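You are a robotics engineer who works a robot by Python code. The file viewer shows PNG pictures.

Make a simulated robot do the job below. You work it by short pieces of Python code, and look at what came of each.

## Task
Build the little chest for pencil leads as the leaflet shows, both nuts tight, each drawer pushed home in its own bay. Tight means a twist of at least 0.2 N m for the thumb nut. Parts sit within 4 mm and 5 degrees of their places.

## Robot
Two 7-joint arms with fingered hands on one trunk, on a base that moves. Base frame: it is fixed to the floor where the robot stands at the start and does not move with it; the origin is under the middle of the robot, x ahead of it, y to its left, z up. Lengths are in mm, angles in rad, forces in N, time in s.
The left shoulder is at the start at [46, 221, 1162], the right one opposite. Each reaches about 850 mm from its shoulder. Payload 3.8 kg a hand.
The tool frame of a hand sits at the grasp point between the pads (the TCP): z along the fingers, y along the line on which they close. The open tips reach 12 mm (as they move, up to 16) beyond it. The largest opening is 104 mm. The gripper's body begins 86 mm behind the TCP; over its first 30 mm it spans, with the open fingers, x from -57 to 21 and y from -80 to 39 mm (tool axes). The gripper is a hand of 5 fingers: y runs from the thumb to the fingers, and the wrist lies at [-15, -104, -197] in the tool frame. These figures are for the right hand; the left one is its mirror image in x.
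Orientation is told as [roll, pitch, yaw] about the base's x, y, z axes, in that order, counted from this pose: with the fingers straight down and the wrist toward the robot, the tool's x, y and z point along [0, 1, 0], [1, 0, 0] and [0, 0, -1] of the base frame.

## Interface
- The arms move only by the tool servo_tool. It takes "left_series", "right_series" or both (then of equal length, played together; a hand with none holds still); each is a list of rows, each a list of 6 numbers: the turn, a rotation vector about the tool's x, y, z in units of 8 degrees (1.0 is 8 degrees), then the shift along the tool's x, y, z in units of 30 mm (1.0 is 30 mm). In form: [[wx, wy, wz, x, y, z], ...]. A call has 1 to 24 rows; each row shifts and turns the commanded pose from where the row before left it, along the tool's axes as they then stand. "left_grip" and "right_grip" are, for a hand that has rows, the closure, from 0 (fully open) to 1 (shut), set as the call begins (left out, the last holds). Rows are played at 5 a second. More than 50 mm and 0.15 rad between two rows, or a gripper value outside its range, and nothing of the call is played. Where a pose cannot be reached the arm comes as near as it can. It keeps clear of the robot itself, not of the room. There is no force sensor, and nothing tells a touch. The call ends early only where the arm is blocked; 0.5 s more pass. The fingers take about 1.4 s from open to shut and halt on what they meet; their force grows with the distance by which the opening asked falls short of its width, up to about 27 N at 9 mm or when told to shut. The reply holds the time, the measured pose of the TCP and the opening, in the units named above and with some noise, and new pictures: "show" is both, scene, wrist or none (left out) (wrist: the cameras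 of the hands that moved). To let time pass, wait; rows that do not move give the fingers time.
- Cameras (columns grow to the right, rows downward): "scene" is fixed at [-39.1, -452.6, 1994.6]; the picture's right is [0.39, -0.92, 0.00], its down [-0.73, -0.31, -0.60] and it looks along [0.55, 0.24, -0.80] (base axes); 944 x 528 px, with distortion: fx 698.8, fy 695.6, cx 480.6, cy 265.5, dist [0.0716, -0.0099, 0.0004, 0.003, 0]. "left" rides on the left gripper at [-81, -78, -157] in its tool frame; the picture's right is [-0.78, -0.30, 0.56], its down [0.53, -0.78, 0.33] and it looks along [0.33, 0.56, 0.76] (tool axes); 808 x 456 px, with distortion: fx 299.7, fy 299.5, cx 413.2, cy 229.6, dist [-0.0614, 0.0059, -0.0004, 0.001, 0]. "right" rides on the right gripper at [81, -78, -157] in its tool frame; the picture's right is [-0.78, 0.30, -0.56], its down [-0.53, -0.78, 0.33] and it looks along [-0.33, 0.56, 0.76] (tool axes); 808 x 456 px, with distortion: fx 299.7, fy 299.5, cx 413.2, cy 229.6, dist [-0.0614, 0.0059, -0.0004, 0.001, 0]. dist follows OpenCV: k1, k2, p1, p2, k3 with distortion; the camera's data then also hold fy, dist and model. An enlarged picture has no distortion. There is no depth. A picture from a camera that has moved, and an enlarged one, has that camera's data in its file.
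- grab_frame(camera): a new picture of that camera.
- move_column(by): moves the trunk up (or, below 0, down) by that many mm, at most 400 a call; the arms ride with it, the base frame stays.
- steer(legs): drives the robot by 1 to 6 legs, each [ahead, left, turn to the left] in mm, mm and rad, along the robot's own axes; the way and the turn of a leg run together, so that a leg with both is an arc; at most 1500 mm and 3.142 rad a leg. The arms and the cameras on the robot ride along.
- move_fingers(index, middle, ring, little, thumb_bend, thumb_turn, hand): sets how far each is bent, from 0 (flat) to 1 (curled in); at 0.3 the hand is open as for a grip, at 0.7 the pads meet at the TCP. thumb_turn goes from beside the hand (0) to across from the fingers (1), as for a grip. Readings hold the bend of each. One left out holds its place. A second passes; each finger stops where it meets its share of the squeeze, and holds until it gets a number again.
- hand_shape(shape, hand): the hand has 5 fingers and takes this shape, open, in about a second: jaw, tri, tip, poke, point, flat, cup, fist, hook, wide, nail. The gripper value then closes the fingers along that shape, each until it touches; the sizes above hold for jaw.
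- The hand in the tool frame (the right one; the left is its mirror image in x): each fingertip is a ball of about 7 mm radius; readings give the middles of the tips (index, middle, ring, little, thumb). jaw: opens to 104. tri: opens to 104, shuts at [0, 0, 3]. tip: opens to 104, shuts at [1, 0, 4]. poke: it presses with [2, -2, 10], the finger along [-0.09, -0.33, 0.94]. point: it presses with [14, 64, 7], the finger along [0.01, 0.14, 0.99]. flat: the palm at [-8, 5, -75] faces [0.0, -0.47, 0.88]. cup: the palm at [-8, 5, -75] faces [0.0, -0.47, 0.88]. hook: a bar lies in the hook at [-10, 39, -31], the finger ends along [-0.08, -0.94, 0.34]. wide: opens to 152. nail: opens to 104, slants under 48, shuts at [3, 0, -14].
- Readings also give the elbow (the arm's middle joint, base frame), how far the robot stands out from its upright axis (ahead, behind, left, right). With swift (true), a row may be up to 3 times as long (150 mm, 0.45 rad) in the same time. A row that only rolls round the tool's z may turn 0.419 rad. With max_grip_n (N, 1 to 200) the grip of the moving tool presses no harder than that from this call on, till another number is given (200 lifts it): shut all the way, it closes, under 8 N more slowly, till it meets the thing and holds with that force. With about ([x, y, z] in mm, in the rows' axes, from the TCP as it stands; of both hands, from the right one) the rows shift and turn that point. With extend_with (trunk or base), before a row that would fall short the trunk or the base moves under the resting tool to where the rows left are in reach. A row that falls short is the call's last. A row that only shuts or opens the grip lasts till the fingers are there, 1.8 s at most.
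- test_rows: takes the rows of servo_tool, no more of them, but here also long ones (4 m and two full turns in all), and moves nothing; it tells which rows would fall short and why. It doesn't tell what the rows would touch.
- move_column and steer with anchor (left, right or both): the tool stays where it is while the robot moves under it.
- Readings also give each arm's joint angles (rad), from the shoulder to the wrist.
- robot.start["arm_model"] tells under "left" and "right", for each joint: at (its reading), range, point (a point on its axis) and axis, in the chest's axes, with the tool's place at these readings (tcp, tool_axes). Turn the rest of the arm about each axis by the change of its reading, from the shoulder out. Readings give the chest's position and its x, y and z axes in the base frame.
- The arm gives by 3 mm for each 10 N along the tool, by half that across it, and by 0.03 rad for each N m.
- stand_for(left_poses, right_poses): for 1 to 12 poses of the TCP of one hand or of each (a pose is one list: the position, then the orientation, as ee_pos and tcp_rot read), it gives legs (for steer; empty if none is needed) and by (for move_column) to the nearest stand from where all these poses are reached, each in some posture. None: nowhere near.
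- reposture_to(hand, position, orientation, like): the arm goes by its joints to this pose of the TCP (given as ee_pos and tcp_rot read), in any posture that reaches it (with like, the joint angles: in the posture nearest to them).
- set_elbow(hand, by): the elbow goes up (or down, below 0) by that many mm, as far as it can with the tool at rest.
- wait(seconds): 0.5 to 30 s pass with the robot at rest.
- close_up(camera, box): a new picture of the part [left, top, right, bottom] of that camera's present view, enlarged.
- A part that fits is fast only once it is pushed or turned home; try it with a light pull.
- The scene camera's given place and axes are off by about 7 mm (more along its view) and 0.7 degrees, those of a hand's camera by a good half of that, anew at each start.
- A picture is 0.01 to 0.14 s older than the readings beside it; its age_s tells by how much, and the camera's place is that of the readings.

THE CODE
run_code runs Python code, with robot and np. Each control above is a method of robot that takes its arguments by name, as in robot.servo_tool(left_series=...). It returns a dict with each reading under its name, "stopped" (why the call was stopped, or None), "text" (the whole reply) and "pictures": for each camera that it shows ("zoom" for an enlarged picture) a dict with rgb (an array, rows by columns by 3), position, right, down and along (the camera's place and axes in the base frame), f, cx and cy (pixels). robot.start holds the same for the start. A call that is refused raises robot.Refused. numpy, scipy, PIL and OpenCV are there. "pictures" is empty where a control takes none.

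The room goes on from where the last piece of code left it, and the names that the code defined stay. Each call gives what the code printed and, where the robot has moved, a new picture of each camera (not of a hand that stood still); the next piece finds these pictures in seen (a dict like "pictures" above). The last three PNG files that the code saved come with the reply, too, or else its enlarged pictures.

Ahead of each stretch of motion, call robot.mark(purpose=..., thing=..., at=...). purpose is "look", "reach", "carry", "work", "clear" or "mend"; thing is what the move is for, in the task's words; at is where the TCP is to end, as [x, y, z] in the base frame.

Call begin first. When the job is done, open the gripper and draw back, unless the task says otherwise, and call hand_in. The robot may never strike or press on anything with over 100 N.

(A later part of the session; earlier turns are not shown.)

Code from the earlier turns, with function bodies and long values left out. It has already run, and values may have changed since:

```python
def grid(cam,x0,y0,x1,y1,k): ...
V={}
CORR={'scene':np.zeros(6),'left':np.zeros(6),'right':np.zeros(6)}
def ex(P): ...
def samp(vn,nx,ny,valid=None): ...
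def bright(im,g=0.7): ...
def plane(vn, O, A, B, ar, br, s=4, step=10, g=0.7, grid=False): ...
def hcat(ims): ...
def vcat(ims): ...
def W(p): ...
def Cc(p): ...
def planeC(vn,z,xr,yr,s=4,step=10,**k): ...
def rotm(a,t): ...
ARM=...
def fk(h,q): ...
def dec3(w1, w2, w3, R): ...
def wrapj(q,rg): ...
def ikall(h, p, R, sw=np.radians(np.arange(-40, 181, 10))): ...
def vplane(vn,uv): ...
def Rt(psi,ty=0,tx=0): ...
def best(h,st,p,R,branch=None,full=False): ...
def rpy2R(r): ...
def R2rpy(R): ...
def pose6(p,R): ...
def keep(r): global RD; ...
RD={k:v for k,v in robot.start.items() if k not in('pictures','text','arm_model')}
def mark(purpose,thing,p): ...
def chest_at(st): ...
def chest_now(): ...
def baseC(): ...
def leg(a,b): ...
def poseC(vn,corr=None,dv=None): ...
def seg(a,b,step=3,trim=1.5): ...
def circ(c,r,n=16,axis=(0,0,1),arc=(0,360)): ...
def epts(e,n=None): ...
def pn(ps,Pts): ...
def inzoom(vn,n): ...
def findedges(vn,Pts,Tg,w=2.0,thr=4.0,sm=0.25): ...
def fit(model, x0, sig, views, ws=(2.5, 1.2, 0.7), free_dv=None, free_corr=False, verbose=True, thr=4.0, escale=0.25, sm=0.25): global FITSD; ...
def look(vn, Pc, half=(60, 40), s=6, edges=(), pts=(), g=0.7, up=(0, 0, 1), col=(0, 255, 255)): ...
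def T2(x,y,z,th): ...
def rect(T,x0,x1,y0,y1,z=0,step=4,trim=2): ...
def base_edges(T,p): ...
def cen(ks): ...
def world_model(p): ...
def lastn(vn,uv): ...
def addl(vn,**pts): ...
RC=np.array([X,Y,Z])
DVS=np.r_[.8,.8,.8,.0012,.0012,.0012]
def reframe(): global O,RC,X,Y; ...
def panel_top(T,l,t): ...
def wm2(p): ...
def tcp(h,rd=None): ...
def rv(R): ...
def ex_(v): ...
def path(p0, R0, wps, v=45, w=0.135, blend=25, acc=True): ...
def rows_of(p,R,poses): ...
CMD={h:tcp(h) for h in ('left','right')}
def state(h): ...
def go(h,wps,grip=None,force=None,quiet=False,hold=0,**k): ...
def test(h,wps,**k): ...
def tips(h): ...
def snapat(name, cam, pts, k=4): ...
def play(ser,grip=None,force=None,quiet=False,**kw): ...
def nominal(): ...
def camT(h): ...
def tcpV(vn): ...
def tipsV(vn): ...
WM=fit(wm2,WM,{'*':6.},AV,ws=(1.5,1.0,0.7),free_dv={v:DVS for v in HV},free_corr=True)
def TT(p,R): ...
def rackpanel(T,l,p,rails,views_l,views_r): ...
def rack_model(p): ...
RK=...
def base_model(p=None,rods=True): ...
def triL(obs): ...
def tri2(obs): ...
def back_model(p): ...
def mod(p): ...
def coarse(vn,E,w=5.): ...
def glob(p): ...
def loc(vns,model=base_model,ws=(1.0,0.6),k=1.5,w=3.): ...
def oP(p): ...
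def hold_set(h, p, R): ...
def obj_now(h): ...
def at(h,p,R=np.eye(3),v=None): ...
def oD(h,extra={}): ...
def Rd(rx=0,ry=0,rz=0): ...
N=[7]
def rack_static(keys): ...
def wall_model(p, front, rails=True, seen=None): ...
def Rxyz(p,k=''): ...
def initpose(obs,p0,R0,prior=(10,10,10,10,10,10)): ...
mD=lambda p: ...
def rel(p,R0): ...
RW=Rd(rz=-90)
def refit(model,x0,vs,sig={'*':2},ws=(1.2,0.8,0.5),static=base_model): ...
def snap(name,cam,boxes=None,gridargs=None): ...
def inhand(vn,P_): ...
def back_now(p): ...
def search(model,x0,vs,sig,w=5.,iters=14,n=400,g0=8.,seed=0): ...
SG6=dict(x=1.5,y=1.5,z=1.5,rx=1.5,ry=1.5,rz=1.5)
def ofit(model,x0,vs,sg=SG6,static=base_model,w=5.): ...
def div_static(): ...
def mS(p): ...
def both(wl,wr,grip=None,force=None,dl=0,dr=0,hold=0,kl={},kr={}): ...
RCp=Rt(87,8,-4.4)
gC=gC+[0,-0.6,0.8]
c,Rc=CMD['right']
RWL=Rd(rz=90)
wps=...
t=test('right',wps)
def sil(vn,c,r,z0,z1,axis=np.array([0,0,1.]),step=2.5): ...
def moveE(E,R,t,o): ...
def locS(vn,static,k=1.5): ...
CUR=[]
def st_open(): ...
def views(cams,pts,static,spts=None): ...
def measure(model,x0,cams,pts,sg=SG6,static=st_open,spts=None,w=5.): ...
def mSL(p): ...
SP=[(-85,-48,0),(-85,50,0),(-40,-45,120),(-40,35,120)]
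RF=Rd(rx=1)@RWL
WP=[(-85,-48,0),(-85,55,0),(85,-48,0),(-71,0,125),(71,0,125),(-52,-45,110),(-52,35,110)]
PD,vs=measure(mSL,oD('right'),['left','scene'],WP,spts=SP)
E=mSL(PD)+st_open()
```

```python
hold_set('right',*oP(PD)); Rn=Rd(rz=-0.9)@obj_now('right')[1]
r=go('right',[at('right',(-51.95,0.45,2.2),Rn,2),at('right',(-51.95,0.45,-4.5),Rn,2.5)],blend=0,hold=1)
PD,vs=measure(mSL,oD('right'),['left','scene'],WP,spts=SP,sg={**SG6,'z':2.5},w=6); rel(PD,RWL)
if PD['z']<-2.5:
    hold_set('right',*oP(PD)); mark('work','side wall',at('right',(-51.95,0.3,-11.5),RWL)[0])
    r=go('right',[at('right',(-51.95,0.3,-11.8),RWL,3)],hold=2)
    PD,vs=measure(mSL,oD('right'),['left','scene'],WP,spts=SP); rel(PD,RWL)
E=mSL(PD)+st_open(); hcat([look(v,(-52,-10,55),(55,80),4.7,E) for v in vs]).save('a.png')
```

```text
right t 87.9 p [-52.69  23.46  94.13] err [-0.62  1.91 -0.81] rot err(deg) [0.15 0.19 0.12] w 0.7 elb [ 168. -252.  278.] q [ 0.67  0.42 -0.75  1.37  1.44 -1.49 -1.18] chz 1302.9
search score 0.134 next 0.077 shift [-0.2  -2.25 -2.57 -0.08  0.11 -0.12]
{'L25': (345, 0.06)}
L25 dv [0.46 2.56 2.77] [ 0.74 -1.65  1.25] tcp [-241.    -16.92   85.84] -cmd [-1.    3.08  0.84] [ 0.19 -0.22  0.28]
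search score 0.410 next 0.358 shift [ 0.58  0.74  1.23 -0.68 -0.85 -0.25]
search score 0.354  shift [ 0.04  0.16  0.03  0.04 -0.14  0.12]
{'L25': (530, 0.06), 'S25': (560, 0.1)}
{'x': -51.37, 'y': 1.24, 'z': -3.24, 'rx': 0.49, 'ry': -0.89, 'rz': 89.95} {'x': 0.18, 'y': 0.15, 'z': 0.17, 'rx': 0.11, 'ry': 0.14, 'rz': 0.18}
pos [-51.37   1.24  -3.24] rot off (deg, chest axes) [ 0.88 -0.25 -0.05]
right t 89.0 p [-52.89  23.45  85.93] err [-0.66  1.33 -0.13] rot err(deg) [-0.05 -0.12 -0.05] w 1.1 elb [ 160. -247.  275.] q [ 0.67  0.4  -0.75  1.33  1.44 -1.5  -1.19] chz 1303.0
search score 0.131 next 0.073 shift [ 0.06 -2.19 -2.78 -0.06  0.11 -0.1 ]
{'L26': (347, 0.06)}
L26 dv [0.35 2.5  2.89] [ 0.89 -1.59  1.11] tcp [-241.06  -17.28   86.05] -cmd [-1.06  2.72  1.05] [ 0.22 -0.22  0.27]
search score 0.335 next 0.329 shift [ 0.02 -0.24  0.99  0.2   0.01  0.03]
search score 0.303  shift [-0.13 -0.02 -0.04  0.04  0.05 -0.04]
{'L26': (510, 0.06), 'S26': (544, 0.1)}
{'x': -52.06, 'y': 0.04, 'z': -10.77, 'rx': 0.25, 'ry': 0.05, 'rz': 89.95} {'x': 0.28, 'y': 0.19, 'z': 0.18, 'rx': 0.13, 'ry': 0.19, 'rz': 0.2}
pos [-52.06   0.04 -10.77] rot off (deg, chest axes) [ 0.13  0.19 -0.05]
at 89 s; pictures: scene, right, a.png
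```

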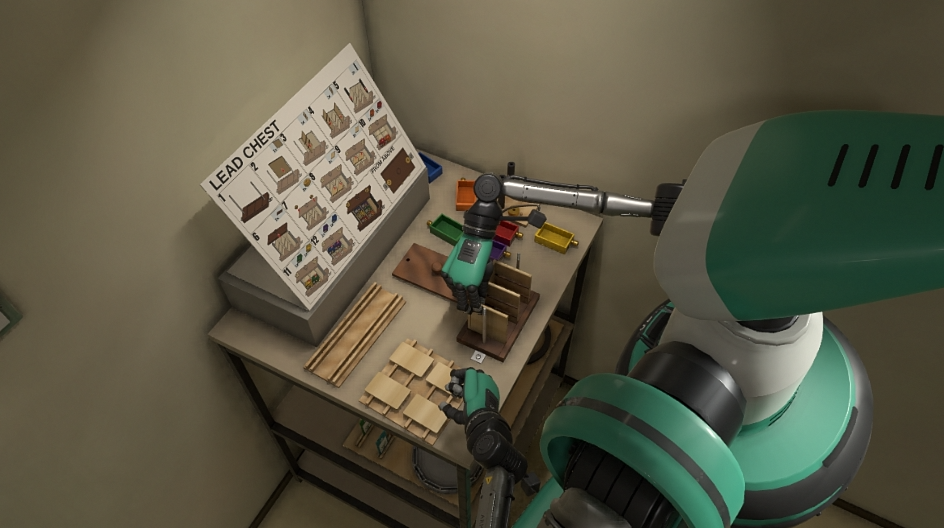

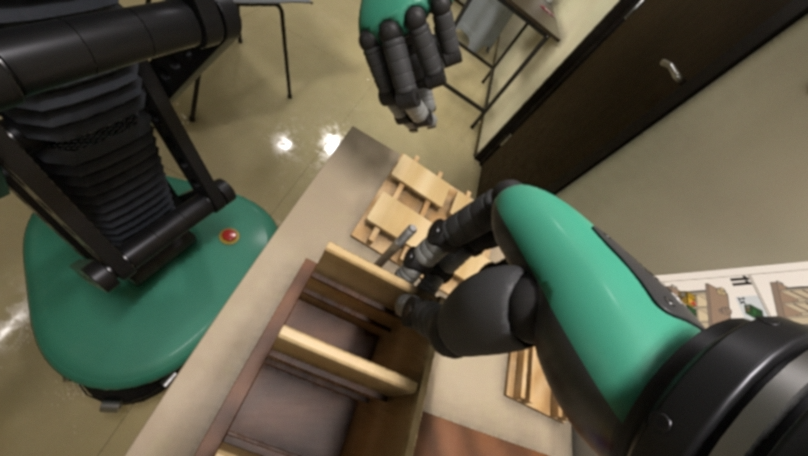

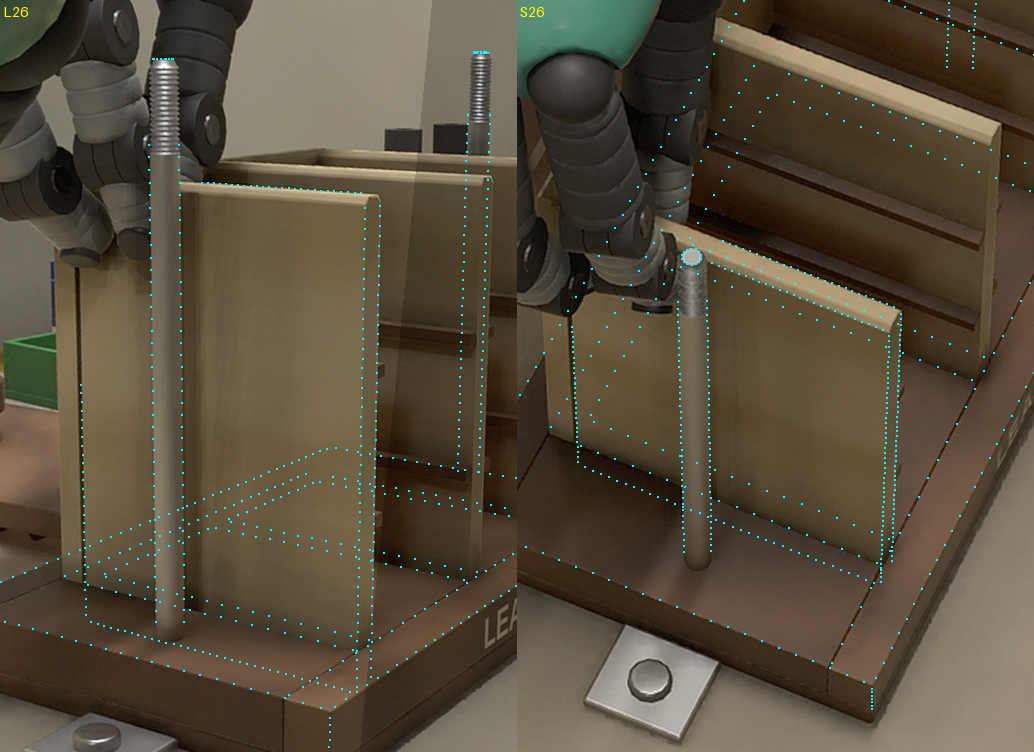

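```python
GV=['L6','L7','L8','L10','L11','L14','L15','L16','L23','L26','R6','R23']; OLD=['L0','L2','L3','R0','R3','R4']
CUR[:]=GV+OLD
E0=st_open()
def gl2(p): return moveE(E0,Rd(rz=p['bt']),np.array([p['bx'],p['by'],p['bz']]),np.zeros(3))
print({k:CORR[k][:3].copy() for k in CORR})
G=fit(gl2,dict(bx=0,by=0,bz=0,bt=0),{'*':4},GV+OLD+['S1','S23'],ws=(0.8,0.6),free_dv={**{v:DVS for v in GV},**{v:DVS*2 for v in OLD}},free_corr=True); print(G,FITSD)
for k in CORR: print(k,CORR[k][:3],np.degrees(CORR[k][3:]))
for vn in GV+OLD: print(vn,V[vn]['dv'][:3],V[vn]['dv'][3:]*1000)
```

```text
{'scene': array([ 0.05, -0.01,  7.75]), 'left': array([ 0.16,  3.33, -5.67]), 'right': array([-0.47, -5.21,  2.49])}
{'L6': (467, 0.12), 'L7': (483, 0.11), 'L8': (472, 0.12), 'L10': (423, 0.11), 'L11': (429, 0.05), 'L14': (428, 0.11), 'L15': (423, 0.11), 'L16': (423, 0.11), 'L23': (386, 0.06), 'L26': (343, 0.04), 'R6': (478, 0.12), 'R23': (293, 0.13), 'L0': (474, 0.05), 'L2': (448, 0.1), 'L3': (329, 0.05), 'R0': (528, 0.12), 'R3': (520, 0.05), 'R4': (520, 0.12), 'S1': (368, 0.04), 'S23': (264, 0.12)}
{'bx': -0.65, 'by': 0.57, 'bz': -3.23, 'bt': 0.04} {'bx': np.float64(0.3527509640860634), 'by': np.float64(0.3446853435548145), 'bz': np.float64(0.785349403167225), 'bt': np.float64(0.07017310740256225)}
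scene [0.4  3.39 9.75] [-0.28  0.39  0.02]
left [ 0.48  5.57 -3.42] [ 0.11 -0.13 -0.26]
right [-1.62 -5.15  5.35] [-0.14 -0.15 -0.17]
L6 [0.45 0.4  0.25] [ 0.38 -0.6   0.17]
L7 [-0.45 -1.15 -0.42] [ 0.29 -0.06  0.11]
L8 [ 0.68 -0.1   0.82] [ 0.29 -1.    0.26]
L10 [ 0.2   1.09 -0.56] [0.35 0.48 0.36]
L11 [-0.86 -0.29  0.08] [-0.03  0.27 -0.39]
L14 [ 0.74  0.55 -0.35] [ 0.73  0.65 -0.04]
L15 [-0.14 -1.03  0.27] [-0.52 -0.85  0.19]
L16 [-0.03  0.69  0.16] [0.67 0.   0.09]
L23 [0.17 0.34 0.15] [0.1  0.2  0.06]
L26 [0.21 0.16 0.21] [0.18 0.26 0.23]
R6 [-0.41 -0.55 -0.14] [-0.48 -0.4   0.18]
R23 [-0.81  0.55  0.39] [ 0.51  0.65 -0.12]
L0 [ 0.02 -0.31 -0.3 ] [ 1.37 -0.16 -1.16]
L2 [ 2.05 -0.79 -0.74] [ 0.78 -2.01  0.46]
L3 [ 0.41  0.2  -0.07] [ 0.67  0.5  -0.43]
R0 [-0.59 -0.77 -0.38] [1.4  0.41 0.11]
R3 [-0.88 -1.28 -0.34] [-1.   -0.11 -0.02]
R4 [ 0.17  0.26 -0.59] [-0.32 -0.56 -0.25]
at 89 s; pictures: none, as the robot has not moved
```

```python
OFF={'left':np.array([-0.3,1.5,0.2]),'right':np.array([0.1,1.1,-0.7])}
cw={h:(W(CMD[h][0]+OFF[h]),RC.T@CMD[h][1]) for h in CMD}
O=W([G['bx'],G['by'],G['bz']]); RC=Rd(rz=G['bt']).T@RC; X,Y=RC[0],RC[1]
for h in CMD: CMD[h]=(Cc(cw[h][0]),RC@cw[h][1])
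print(O,CMD['right'][0],tcp('right')[0],CMD['left'][0],tcp('left')[0])
for v in ('L1','R1','R2','R3','R4','L0','R0','L2','L3'):
    CUR[:]=[v]; fit(lambda p:wm2(WM),{'_':0},{},[v],ws=(1.5,1,0.6),free_dv={v:DVS*3})
fit(lambda p:wm2(WM),{'_':0},{},['S0'],ws=(1.0,0.6),free_dv={'S0':DVS*1}); print(V['S0']['dv'])
hcat([look(v,(285,100,10),(62,75),4.2) for v in ('S0','L0','R4')]).save('a.png')
hcat([planeC(v,4,(235,335),(60,150),5,10,grid=True) for v in ('S0','L0','R4')]).save('b.png')
hcat([planeC(v,88,(235,335),(90,160),5,10,grid=True) for v in ('S0','L0','R4')]).save('c.png')
```

```text
[ 670.97 -201.04  817.24] [-51.46  22.68  88.59] [-52.22  22.92  89.16] [-239.66  -18.9    88.43] [-240.61  -20.54   87.76]
{'L1': (749, 0.04)}
{'R1': (503, 0.19)}
{'R2': (375, 0.14)}
{'R3': (658, 0.12)}
{'R4': (725, 0.12)}
{'L0': (663, 0.04)}
{'R0': (787, 0.12)}
{'L2': (708, 0.11)}
{'L3': (620, 0.12)}
{'S0': (752, 0.04)}
[ 0.47  0.26 -0.34 -0.    0.   -0.  ]
at 89 s; pictures: a.png, b.png, c.png
```

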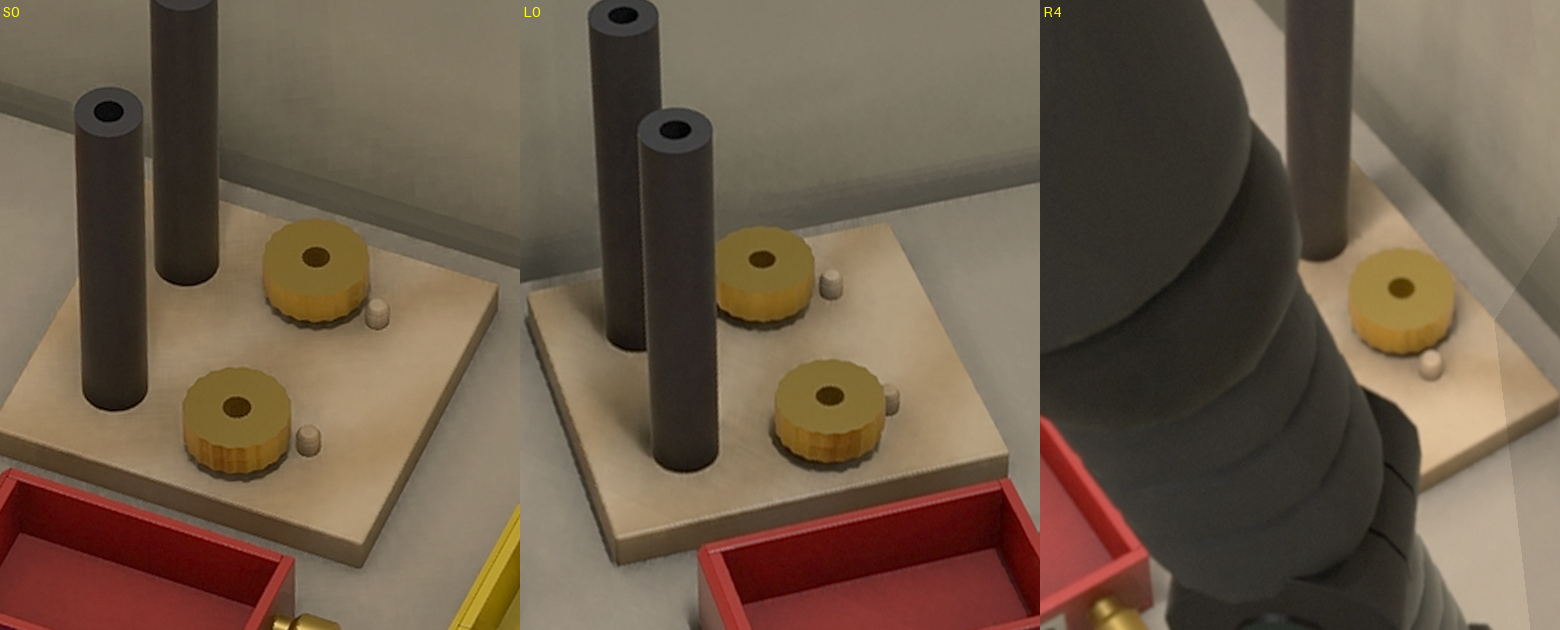

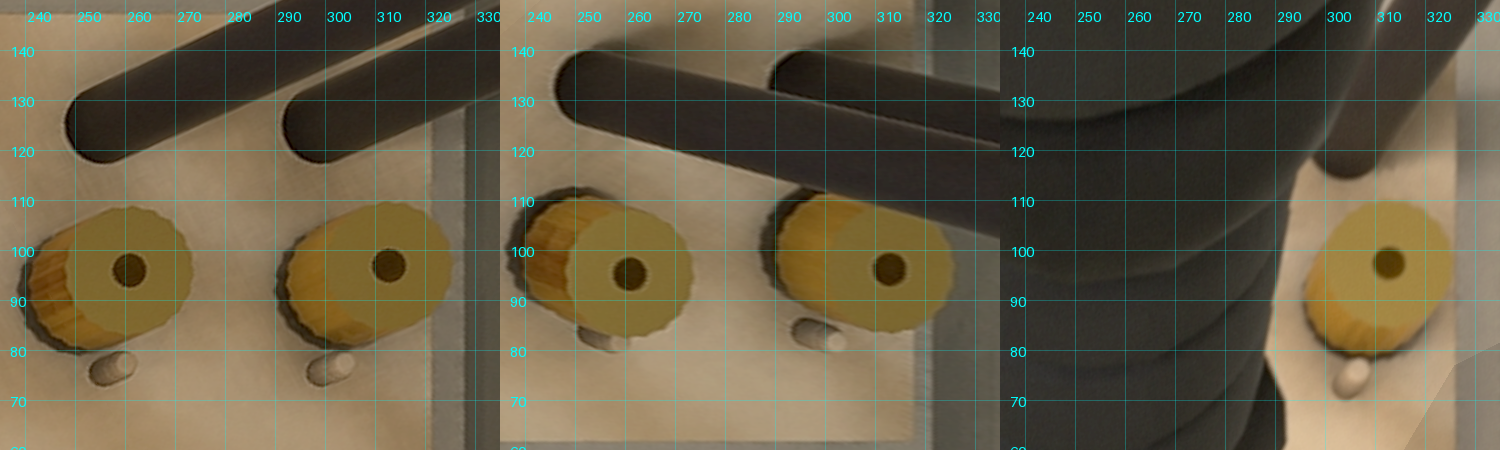

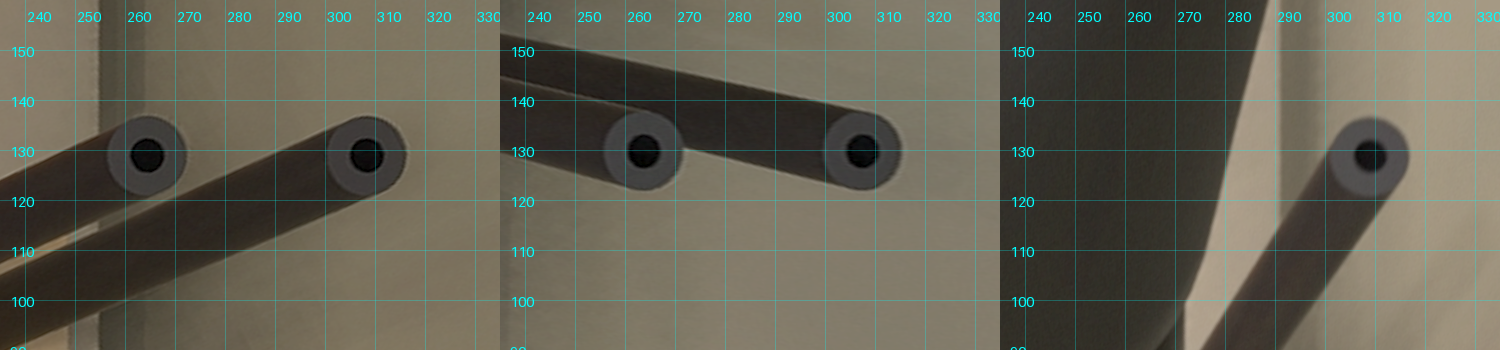

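```python
def stand_model(p):
    E=[]
    for k in '12':
        E+=[(circ((p['s%sx'%k],p['s%sy'%k],p['sz']),p['sr'],20),None),(circ((p['s%sx'%k],p['s%sy'%k],p['sz']),p['sb'],14),None),(circ((p['n%sx'%k],p['n%sy'%k],p['nz']),p['nr'],24),None),(circ((p['n%sx'%k],p['n%sy'%k],p['nz']),p['nb'],14),None)]
    return E
SN=fit(stand_model,dict(s1x=264.5,s1y=129.5,s2x=308.5,s2y=129.5,sz=87.5,sr=8,sb=3.4,n1x=260.5,n1y=96,n2x=312.3,n2y=97,nz=4.5,nr=12.5,nb=3.3),{'*':2},['S0','L0','R4','L1','R0'],ws=(1.2,0.8,0.5)); print(SN)
def chestC():
    c,R=chest_now(); return Cc(c),RC@R
def swivel(h):
    c,Rc=chestC(); p,R=tcp(h); e=Cc(RD[h+'_elbow']); q=np.array(RD[h+'_joint angles'])
    o=[t for t in ikall(h,Rc.T@(p-c),Rc.T@R,np.radians(np.arange(-40,150,2))) if np.sign(t[2][5])==np.sign(q[5])]
    return min(o,key=lambda t:np.linalg.norm(t[2]-q))[1]
print(swivel('right'),swivel('left'))
def scan(h,p,R,sws=(20,35,50,65,80),ch=None,br=-1):
    c,Rc=ch or chestC(); o=[t for t in ikall(h,Rc.T@(np.array(p,float)-c),Rc.T@R,np.radians(sws)) if np.sign(t[2][5])==br]
    d={}
    for m,s,q,e in o:
        if round(s) not in d or m>d[round(s)][0]: d[round(s)]=(m,c+Rc@e,q)
    return ' | '.join('%d: m%.2f j%d X%d Z%d'%(s,m,1+np.argmin(np.minimum(q-ARM[h]['rg'][:,0],ARM[h]['rg'][:,1]-q)),e[0],e[2]) for s,(m,e,q) in d.items())
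RS=Rd(ry=-18)@Rt(100)
for p in ((264,129,78),(308,129,78),(308,129,200),(312,97,0),(71,0,215),(71,0,88),(-71,0,215),(-71,0,88)): print(p,scan('right',p,RS))
for ps in (30,60,90,120,150,180,210,240): print(ps,scan('right',(71,0,112),Rt(ps)))
for ps in (30,60,90,120,150,180,210,240): print(ps,scan('right',(-71,0,112),Rt(ps)))
```

```text
{'S0': (143, 0.07), 'L0': (137, 0.08), 'R4': (73, 0.24), 'L1': (141, 0.09), 'R0': (139, 0.11)}
{'s1x': 265.34, 's1y': 129.46, 's2x': 309.32, 's2y': 129.52, 'sz': 86.74, 'sr': 7.93, 'sb': 3.33, 'n1x': 259.97, 'n1y': 95.64, 'n2x': 311.94, 'n2y': 96.64, 'nz': 4.95, 'nr': 12.74, 'nb': 3.28}
44.0 62.0
(264, 129, 78) 20: m0.73 j2 X148 Z246 | 35: m0.90 j2 X186 Z265 | 50: m1.05 j2 X220 Z292 | 65: m1.14 j6 X247 Z325 | 80: m1.20 j4 X265 Z363
(308, 129, 78) 20: m0.77 j2 X162 Z259 | 35: m0.92 j2 X196 Z276 | 50: m1.07 j2 X225 Z300 | 65: m1.16 j4 X250 Z330 | 80: m1.16 j4 X267 Z365
(308, 129, 200) 20: m0.65 j6 X182 Z281 | 35: m0.73 j6 X219 Z303 | 50: m0.82 j6 X251 Z334 | 65: m0.94 j6 X276 Z372 | 80: m1.07 j6 X291 Z416
(312, 97, 0) 20: m0.74 j2 X152 Z241 | 35: m0.89 j2 X183 Z255 | 50: m1.02 j2 X212 Z276 | 65: m1.07 j4 X236 Z302 | 80: m1.07 j4 X254 Z332
(71, 0, 215) 20: m0.25 j4 X121 Z213 | 35: m0.25 j4 X183 Z244 | 50: m0.25 j4 X234 Z289 | 65: m0.25 j4 X272 Z346 | 80: m0.25 j4 X294 Z411
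(71, 0, 88) 20: m0.44 j4 X113 Z204 | 35: m0.44 j4 X171 Z229 | 50: m0.44 j4 X220 Z266 | 65: m0.44 j4 X257 Z312 | 80: m0.44 j4 X278 Z364
(-71, 0, 215) 20: m0.16 j6 X75 Z217 | 35: m0.15 j6 X128 Z247 | 50: m0.19 j6 X170 Z291 | 65: m0.27 j6 X200 Z346 | 80: m0.34 j4 X214 Z409
(-71, 0, 88) 20: m0.52 j6 X91 Z204 | 35: m0.50 j6 X138 Z228 | 50: m0.50 j6 X173 Z264 | 65: m0.53 j4 X194 Z309 | 80: m0.53 j4 X201 Z361
30 20: m0.18 j6 X104 Z206 | 35: m0.14 j6 X158 Z232 | 50: m0.14 j6 X202 Z270 | 65: m0.18 j6 X234 Z317 | 80: m0.27 j6 X250 Z371
60 20: m0.40 j4 X114 Z204 | 35: m0.40 j4 X173 Z231 | 50: m0.40 j4 X222 Z269 | 65: m0.40 j4 X258 Z318 | 80: m0.40 j4 X279 Z373
90 20: m0.40 j4 X115 Z205 | 35: m0.40 j4 X176 Z231 | 50: m0.40 j4 X228 Z270 | 65: m0.40 j4 X268 Z319 | 80: m0.40 j4 X293 Z374
120 20: m0.52 j4 X121 Z207 | 35: m0.52 j4 X178 Z233 | 50: m0.52 j4 X229 Z271 | 65: m0.52 j4 X269 Z319 | 80: m0.52 j4 X295 Z373
150 20: m0.39 j6 X132 Z216 | 35: m0.55 j6 X184 Z241 | 50: m0.72 j4 X229 Z277 | 65: m0.72 j4 X266 Z322 | 80: m0.72 j4 X290 Z372
180 20: m0.13 j6 X136 Z234 | 35: m0.29 j6 X182 Z256 | 50: m0.46 j6 X222 Z288 | 65: m0.63 j6 X253 Z328 | 80: m0.81 j6 X273 Z374
210 20: m-0.10 j6 X128 Z254 | 35: m0.03 j6 X168 Z273 | 50: m0.18 j6 X202 Z301 | 65: m0.34 j6 X228 Z337 | 80: m0.49 j6 X245 Z376
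240 20: m-0.29 j6 X110 Z269 | 35: m-0.18 j6 X145 Z286 | 50: m-0.05 j6 X175 Z311 | 65: m0.09 j6 X198 Z343 | 80: m0.23 j6 X212 Z378
30 20: m-0.00 j6 X55 Z213 | 35: m-0.05 j6 X96 Z238 | 50: m-0.04 j6 X127 Z273 | 65: m0.02 j6 X146 Z318 | 80: m0.12 j6 X152 Z369
60 20: m0.30 j6 X86 Z205 | 35: m0.26 j6 X132 Z231 | 50: m0.27 j6 X168 Z269 | 65: m0.31 j6 X190 Z316 | 80: m0.38 j6 X197 Z370
90 20: m0.42 j4 X105 Z204 | 35: m0.42 j4 X157 Z230 | 50: m0.42 j4 X199 Z268 | 65: m0.42 j4 X226 Z317 | 80: m0.42 j4 X238 Z371
120 20: m0.46 j4 X108 Z205 | 35: m0.46 j4 X164 Z231 | 50: m0.46 j4 X210 Z269 | 65: m0.46 j4 X242 Z317 | 80: m0.46 j4 X259 Z371
150 20: m0.54 j6 X107 Z210 | 35: m0.62 j4 X161 Z235 | 50: m0.62 j4 X206 Z272 | 65: m0.62 j4 X239 Z318 | 80: m0.62 j4 X257 Z371
180 20: m0.30 j6 X100 Z224 | 35: m0.46 j6 X149 Z247 | 50: m0.64 j6 X190 Z281 | 65: m0.82 j6 X219 Z324 | 80: m0.84 j4 X236 Z372
210 20: m0.05 j6 X83 Z245 | 35: m0.20 j6 X125 Z265 | 50: m0.36 j6 X160 Z295 | 65: m0.52 j6 X185 Z332 | 80: m0.68 j6 X198 Z374
240 20: m-0.17 j6 X57 Z266 | 35: m-0.04 j6 X92 Z284 | 50: m0.09 j6 X121 Z309 | 65: m0.23 j6 X141 Z341 | 80: m0.38 j6 X152 Z377
at 89 s; pictures: none, as the robot has not moved
```

```python
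hcat([plane(v,W([0,500,0]),RC[0],RC[2],(300,410),(0,450),1.6,20,grid=False,g=0.6) for v in ('S0','L0','L1','L2','L3','R2','R3','R4','R22')]).save('a.png')
for v in ('S0','L0','L1','L2','L3','R2','R3','R4','R22'): print(v,poseC(v)[0])
hcat([planeC(v,-16,(320,380),(-100,300),2,10) for v in ('S0','L0','L1','R0','R3','R4')]).save('b.png')
```

```text
S0 [-685.92 -302.35 1167.2 ]
L0 [-194.15  246.56  451.39]
L1 [-194.69  246.46  585.34]
L2 [-206.61   12.01  586.31]
L3 [-144.96  118.03  585.82]
R2 [-396.08  -78.13  430.05]
R3 [  46.17 -276.32  427.35]
R4 [ 108.97 -169.24  428.05]
R22 [-146.7   128.49  269.68]
at 89 s; pictures: a.png, b.png
```

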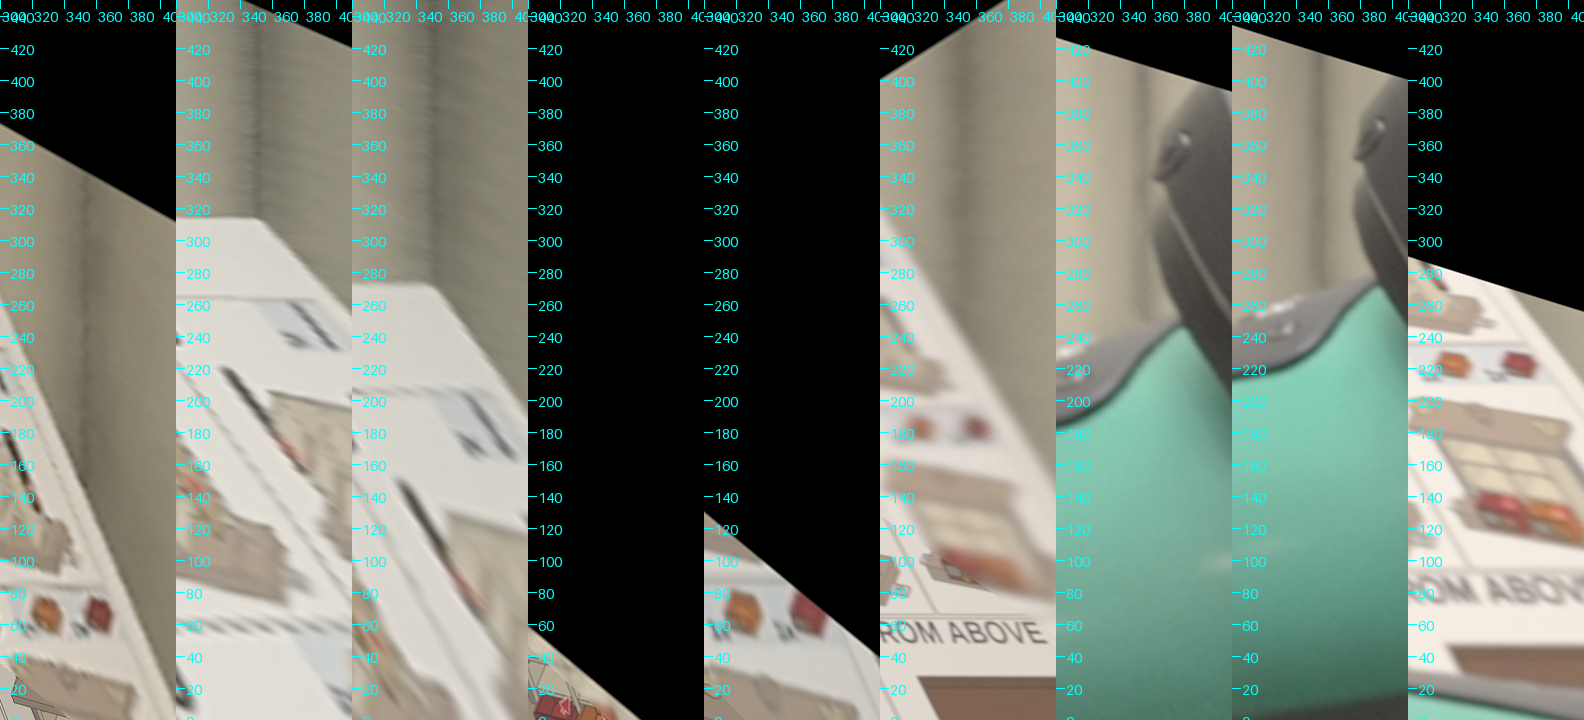

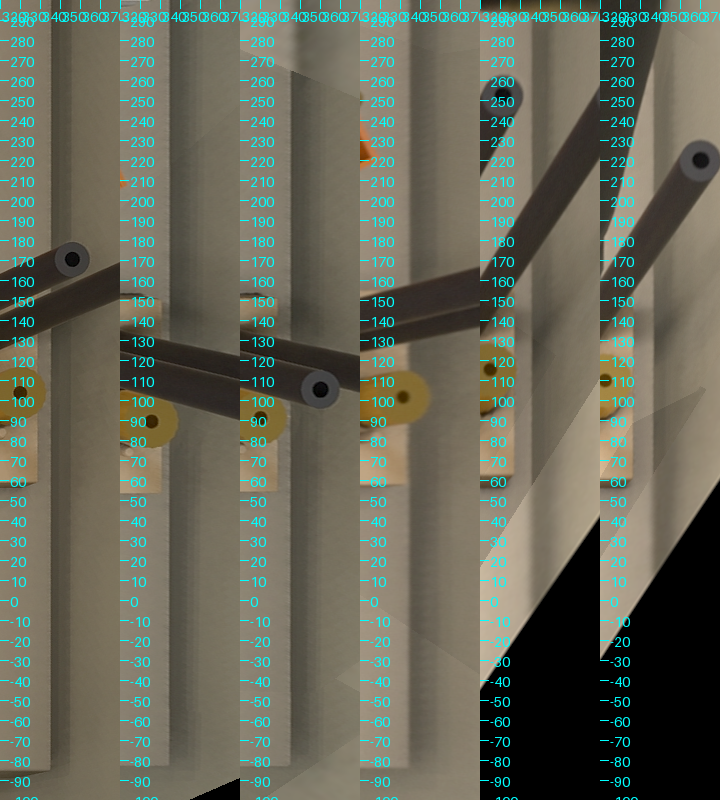

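```python
p_,R_=CMD['right']
mark('clear','side wall',p_+[10,20,85])
r=go('right',[(None,None)],grip=0.84,quiet=True)
r=go('right',[(p_+[0,0,50],R_,25),((40,50,175),Rt(150,-3))],quiet=True)
gS=np.array([SN['s1x'],SN['s1y'],80.])
mark('reach','sleeve',gS)
r=keep(robot.hand_shape(shape='tip',hand='right')); print(RD['right_bend'],tips('right'))
r=go('right',[(gS+[-25,0,70],RS),(gS+[0,0,28],RS,20)],grip=0.70,hold=2); print(tips('right'),RD['right_bend'])
snapat('R27','right',[(250,130,87),(320,130,87),(265,130,130),(245,85,0),(325,85,0)]);N[0]=28
CUR[:]=['R27']
def st_stand():
    E=stand_model(SN)
    for vn in CUR:
        for k in '12': E+=sil(vn,(SN['s%sx'%k],SN['s%sy'%k],0),7.95,0,84)
    return E
locS('R27',st_stand)
a=poseC('R27')[0]
look('R27',(280,120,70),(65,60),6,st_stand()+[circ(x,7,40,axis=x-a) for x in tipsV('R27')[[0,1,2,3,4]]]).save('a.png')
```

```text
[0.31, 0.92, 0.95, 0.96, 0.33, 0.98] [[  0.6  55.7   3.3]
 [ -9.2  -3.7 -44.9]
 [-25.1  -6.4 -55.1]
 [-36.   -7.8 -61.6]
 [  0.8 -58.6   2.1]]
right t 96.6 p [264.92 129.44 107.26] err [-0.42 -0.02 -0.74] rot err(deg) [0.01 0.16 0.08] w 30.5 elb [ 233. -301.  305.] q [ 0.61  0.7  -0.55  1.37  0.63 -1.01 -0.16] chz 1302.9
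[[  0.8  23.4   3.8]
 [ -8.5  -3.4 -46.8]
 [-25.1  -6.4 -55.1]
 [-36.   -7.8 -61.6]
 [  0.4 -24.3   3.4]] [0.57, 0.93, 0.95, 0.96, 0.58, 1.0]
search score 0.303  shift [ 1.85  2.19  0.42 -0.02  0.    0.03]
{'R27': (253, 0.1)}
R27 dv [-1.72 -1.75 -0.37] [-1.18  0.58 -0.14] tcp [264.1  128.49 107.51] -cmd [-1.24 -0.97 -0.49] [-0.05  0.17  0.06]
at 97 s; pictures: scene, right, a.png
```

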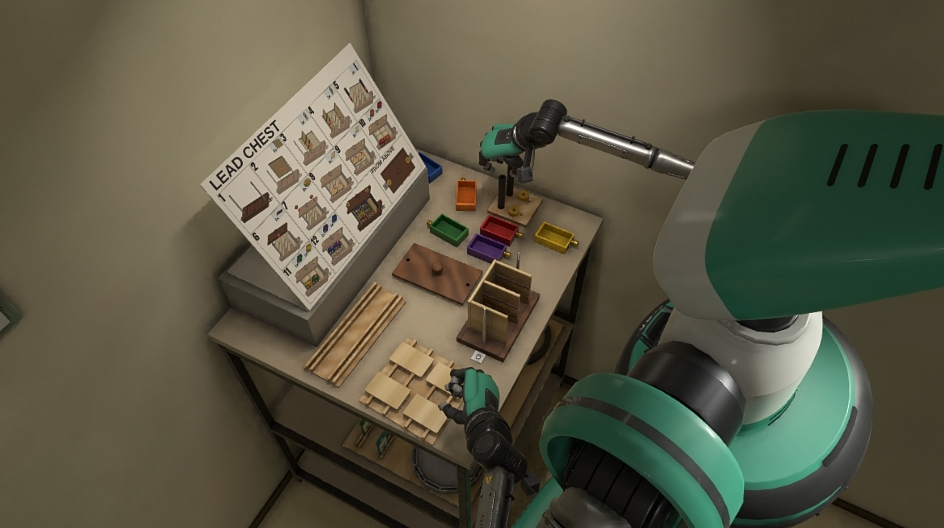

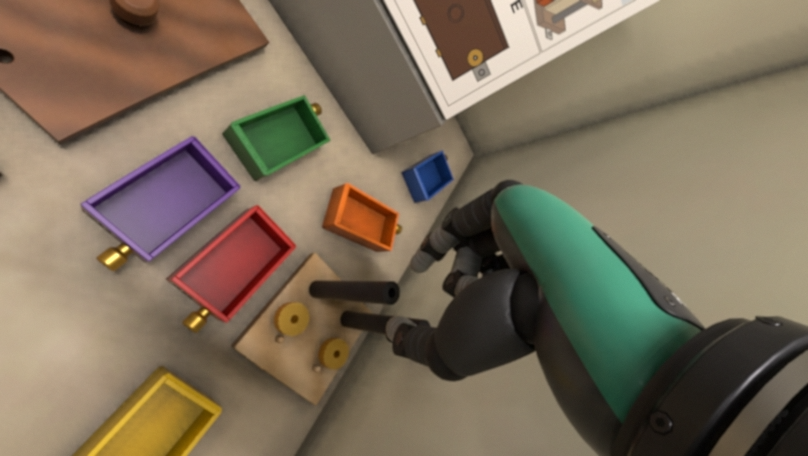

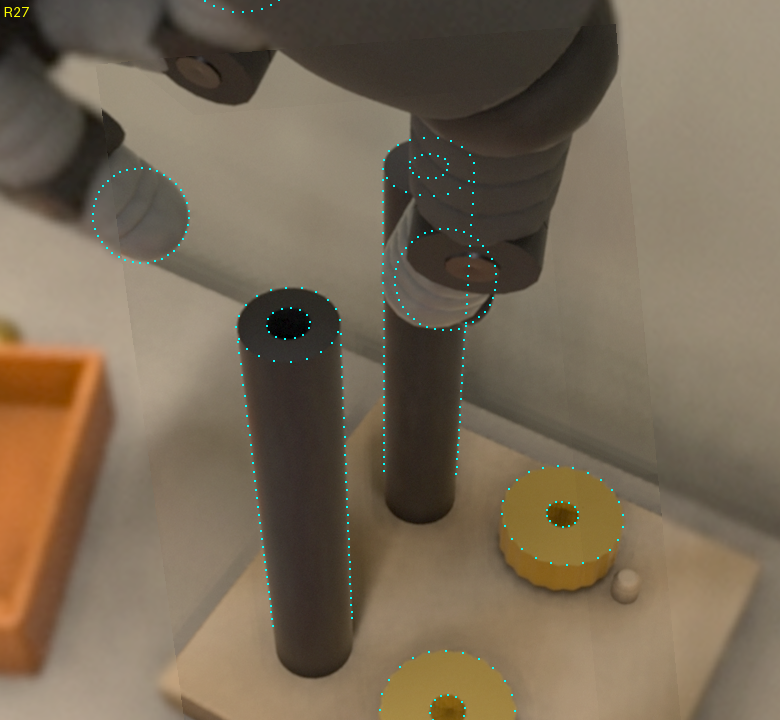

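```python
V['R27']['z']+=grid('right',70,80,460,340,4)
PC=np.array([0.6,-0.5,3.6])
def pinch_at(p,R,h='right'): return np.array(p,float)-R@(PC*[1 if h=='right' else -1,1,1])
g=pinch_at((SN['s1x'],SN['s1y'],77),RS)+[1.0,0.7,0]
r=go('right',[(g,RS,10)],quiet=True)
r=go('right',[(None,None)],grip=1,force=12); print(tips('right'))
hold_set('right',(SN['s1x'],SN['s1y'],SN['sz']-95),np.eye(3))
c,Rc=CMD['right']; I3=np.eye(3)
mark('carry','sleeve',at('right',(-WM['rx'],0,0))[0])
wps=[(c+[0,0,16],Rc,8),(c+[-30,0,120],Rc,35),at('right',(60,50,138)),at('right',(-WM['rx'],0,138),I3,35),at('right',(-WM['rx'],0,130),I3,10)]
t=test('right',wps)
if 'every row' in t['text']:
    r=go('right',wps,blend=15,hold=3); print(tips('right'))
```

```text
right t 99.4 p [264.92 130.74  80.76] err [-0.78 -0.01  0.18] rot err(deg) [-0.16  0.13 -0.14] w 12.4 elb [ 227. -296.  295.] q [ 0.59  0.67 -0.56  1.3   0.61 -0.94 -0.18] chz 1302.9
[[  2.1  11.1   4. ]
 [ -9.5  -3.8 -53.5]
 [-24.7  -6.9 -59.7]
 [-35.6  -6.7 -66. ]
 [ -0.5 -14.2   3.6]]
16 rows: every row is in reach
right t 103.3 p [-70.76   1.17 218.76] err [-0.18 -0.12 -0.08] rot err(deg) [-0.16  0.13 -0.14] w 13.0 elb [ 147. -255.  266.] q [ 0.63  0.37 -0.94  2.17  0.18 -1.85  0.53] chz 1301.9
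[[  2.1  11.1   4. ]
 [ -8.5  -2.1 -59.1]
 [-24.9  -4.9 -65.9]
 [-36.9  -5.6 -69.3]
 [  1.6 -13.3   1.7]]
at 103 s; pictures: scene, right, 464_zoom.png, 465_zoom.png, 466_zoom.png
```

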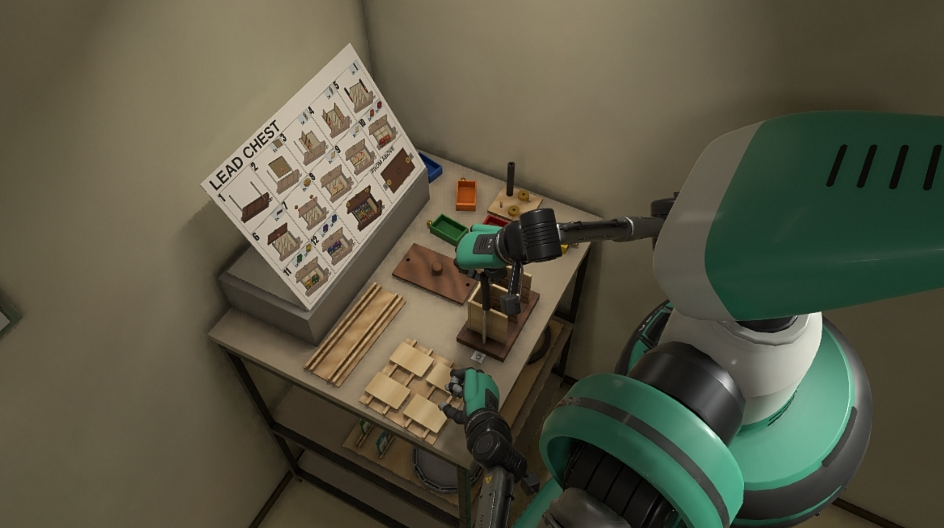

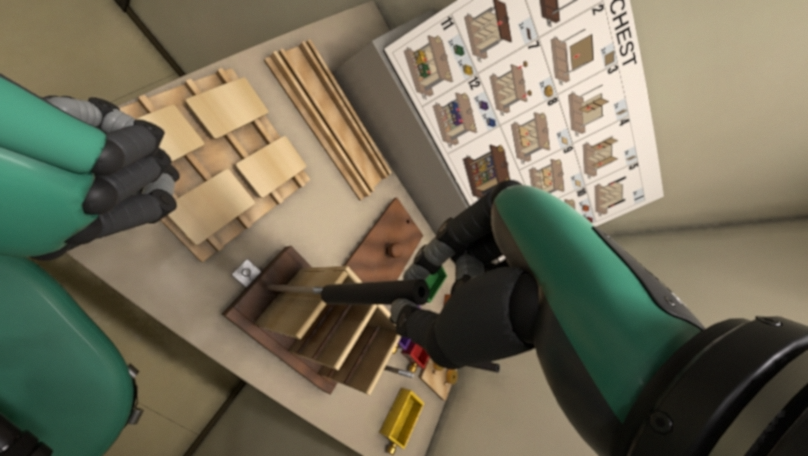

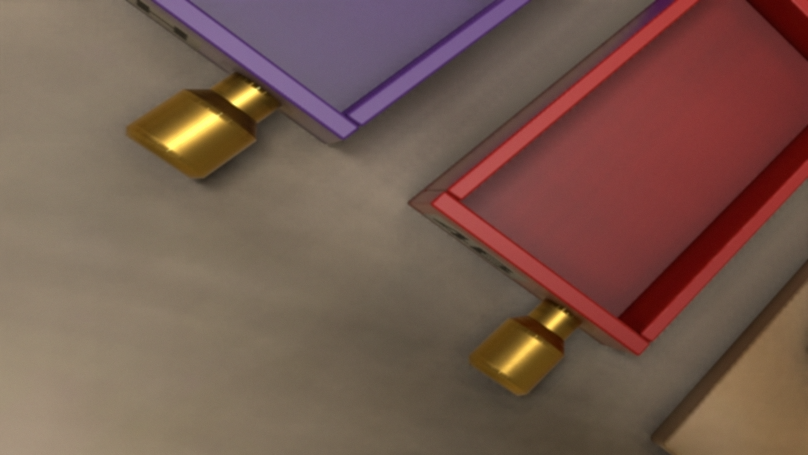

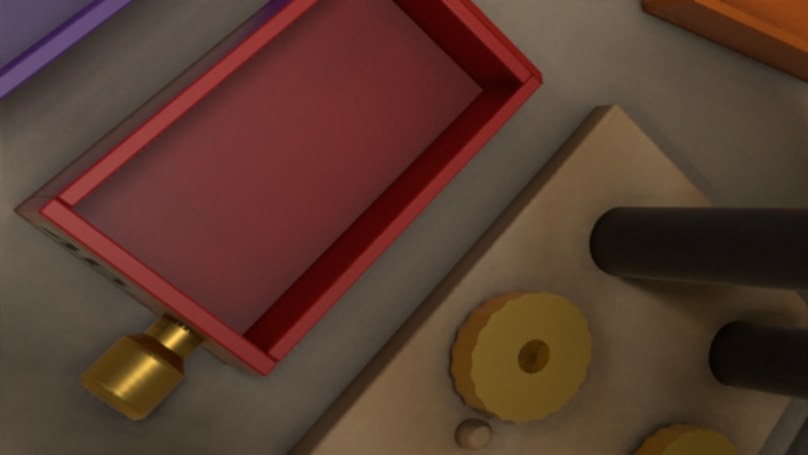

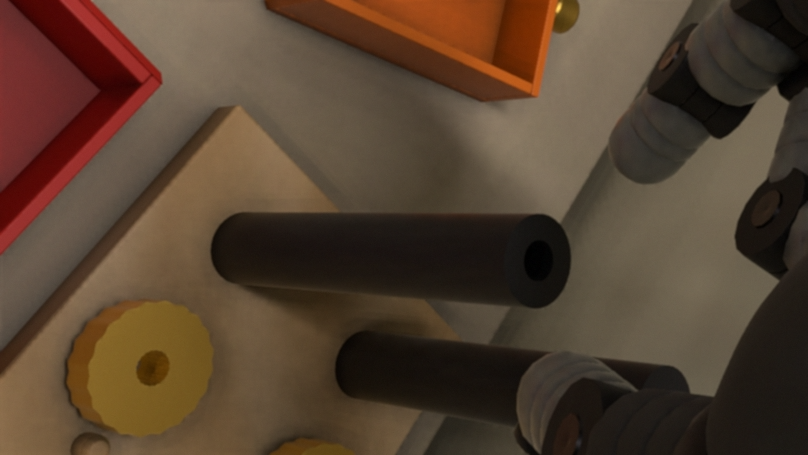

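```python
def walls_static():
    # front edges and tops of the three walls as fitted
    E=[]
    for k,x in (('l',-51.95),('m',0),('r',51.95)):
        T=TT((x,WL[k+'y'],-10.8),Rd(rx=WL[k+'rx'],ry=WL[k+'ry'])@RW)
        for t in (-3,3): E+=[(seg(T(36.95,t,12),T(36.95,t,104.9),2),None)]
    return E
def arc(vn,c,r,axis,near=True,n=14,span=70):
    # the half of a circle that faces the camera
    axis=np.array(axis,float); u=np.array([1.,0,0]) if abs(axis[0])<0.9 else np.array([0,1.,0]); u=u-axis*(axis@u); u/=np.linalg.norm(u); w=np.cross(axis,u)
    d=poseC(vn)[0]-np.array(c); a=np.degrees(np.arctan2(d@w,d@u))+(0 if near else 180)
    return (circ(c,r,n,axis,(a-span,a+span+2*span/(n-1))),[vn])
def mSl(p):
    R=Rxyz(p); c=np.array([p['x'],p['y'],p['z']]); ax=R[:,2]; E=[]
    for vn in CUR:
        E+=sil(vn,c,7.95,1,72,ax,2); E.append(arc(vn,c,7.95,ax,n=20))
        if vn[0]=='R': E+=[(circ(c+ax*95,7.95,24,ax),[vn]),(circ(c+ax*95,3.33,12,ax),[vn])]
    return E
def st_rods():
    E=base_model(rods=False)
    for vn in CUR:
        for sx in (-1,1): E+=sil(vn,(sx*WM['rx'],0,0),3.0,SLV.get(sx,3),118)
    for sx,y in ((-1,WM['yf']),(1,WM['yf']),(-1,WM['yb'])): E.append((seg((sx*WM['hw'],y,0),(sx*WM['hw'],y,-12),1.5),None))
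    return E+[(circ((sx*WM['rx'],0,WM['rh']),WM['rr'],14),None) for sx in (-1,1)]
SLV={}
SG5=dict(x=2,y=2,z=1.5,rx=2.5,ry=2.5)
WP=[(-85,-48,0),(-85,55,0),(85,-48,0),(-71,0,230),(71,0,125)]; SP=[(-85,-48,0),(-71,0,200)]
PS,vs=measure(mSl,oD('right'),['left','right','scene'],WP,sg=SG5,static=st_rods,spts=SP,w=8)
E=mSl(PS)+st_rods(); hcat([look(v,(-71,0,160),(35,75),5.5,E) for v in vs]).save('a.png')
```

```text
search score 0.219  shift [-0.21 -0.13 -0.18  0.01 -0.   -0.03]
{'L28': (353, 0.06)}
L28 dv [0.31 0.05 0.11] [0.33 0.15 0.57] tcp [-240.27  -19.91   86.19] -cmd [-0.61 -1.01 -2.24] [ 0.16 -0.13  0.24]
search score 0.165  shift [ 0.42  2.76 -0.75  0.06 -0.02 -0.  ]
{'R28': (365, 0.13)}
R28 dv [-0.5  -2.53 -0.23] [-1.59  0.17  0.25] tcp [-72.32   0.04 219.3 ] -cmd [-1.74 -1.26  0.46] [-0.08  0.13 -0.03]
search score 0.475 next 0.444 shift [-0.86 -4.1   0.95 -3.2  -0.73]
search score 0.421  shift [-0.57 -0.38  0.24 -0.12  0.2 ]
{'L28': (442, 0.07), 'R28': (487, 0.1), 'S28': (438, 0.1)}
{'x': -72.4, 'y': -4.42, 'z': 131.15, 'rx': -3.26, 'ry': -0.49, 'rz': -0.0} {'x': 0.22, 'y': 0.16, 'z': 0.25, 'rx': 0.21, 'ry': 0.26, 'rz': 0.01}
at 103 s; pictures: a.png
```

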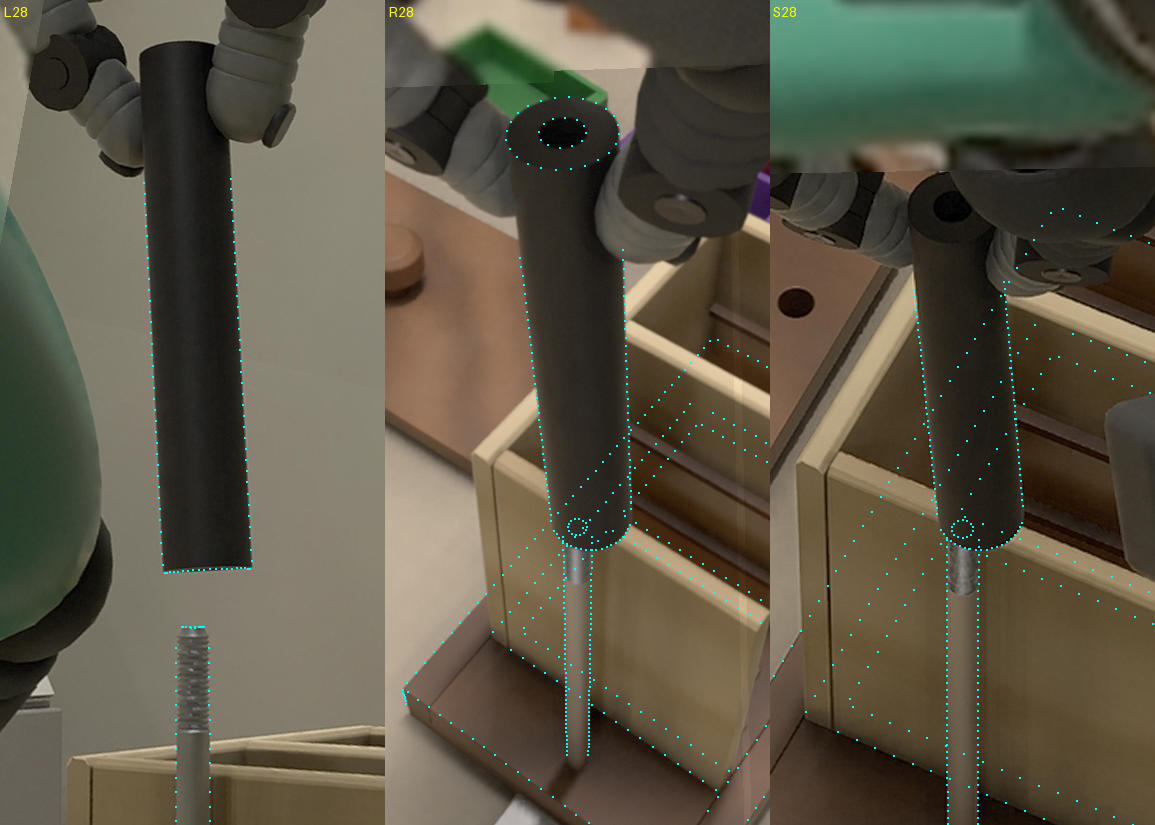

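```python
hold_set('right',*oP(PS)); RX=WM['rx']
r=go('right',[at('right',(-RX,0,123.8),I3,5)],hold=3)
PS,vs=measure(mSl,oD('right'),['left','right','scene'],WP,sg=SG5,static=st_rods,spts=SP,w=5)
E=mSl(PS)+st_rods(); hcat([look(v,(-71,0,150),(30,55),7,E) for v in vs]).save('a.png')
```

```text
right t 104.4 p [-69.95  -0.17 211.76] err [-1.59 -0.89  0.11] rot err(deg) [ 0.11  0.11 -0.02] w 13.0 elb [ 155. -268.  264.] q [ 0.6   0.41 -0.95  2.2   0.12 -1.79  0.56] chz 1301.9
search score 0.218  shift [-0.16 -0.13 -0.   -0.01  0.   -0.03]
{'L29': (349, 0.06)}
L29 dv [0.2  0.08 0.08] [0.29 0.13 0.79] tcp [-240.43  -19.88   86.14] -cmd [-0.77 -0.97 -2.29] [ 0.16 -0.12  0.25]
search score 0.167  shift [ 1.17  2.05  0.93  0.06 -0.07 -0.02]
{'R29': (379, 0.13)}
R29 dv [-1.31 -1.83 -1.2 ] [-1.44  0.92  0.49] tcp [-69.42  -0.09 212.99] -cmd [-1.06 -0.81  1.33] [-0.05  0.17  0.02]
search score 0.485 next 0.443 shift [ 0.55  0.4   0.62 -0.28  0.26]
search score 0.429  shift [ 0.05 -0.04 -0.03  0.   -0.04]
{'L29': (441, 0.06), 'R29': (507, 0.1), 'S29': (405, 0.1)}
{'x': -70.49, 'y': 0.34, 'z': 124.47, 'rx': -0.12, 'ry': 0.09, 'rz': -0.0} {'x': 0.22, 'y': 0.16, 'z': 0.22, 'rx': 0.21, 'ry': 0.26, 'rz': 0.01}
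at 104 s; pictures: scene, right, a.png
```

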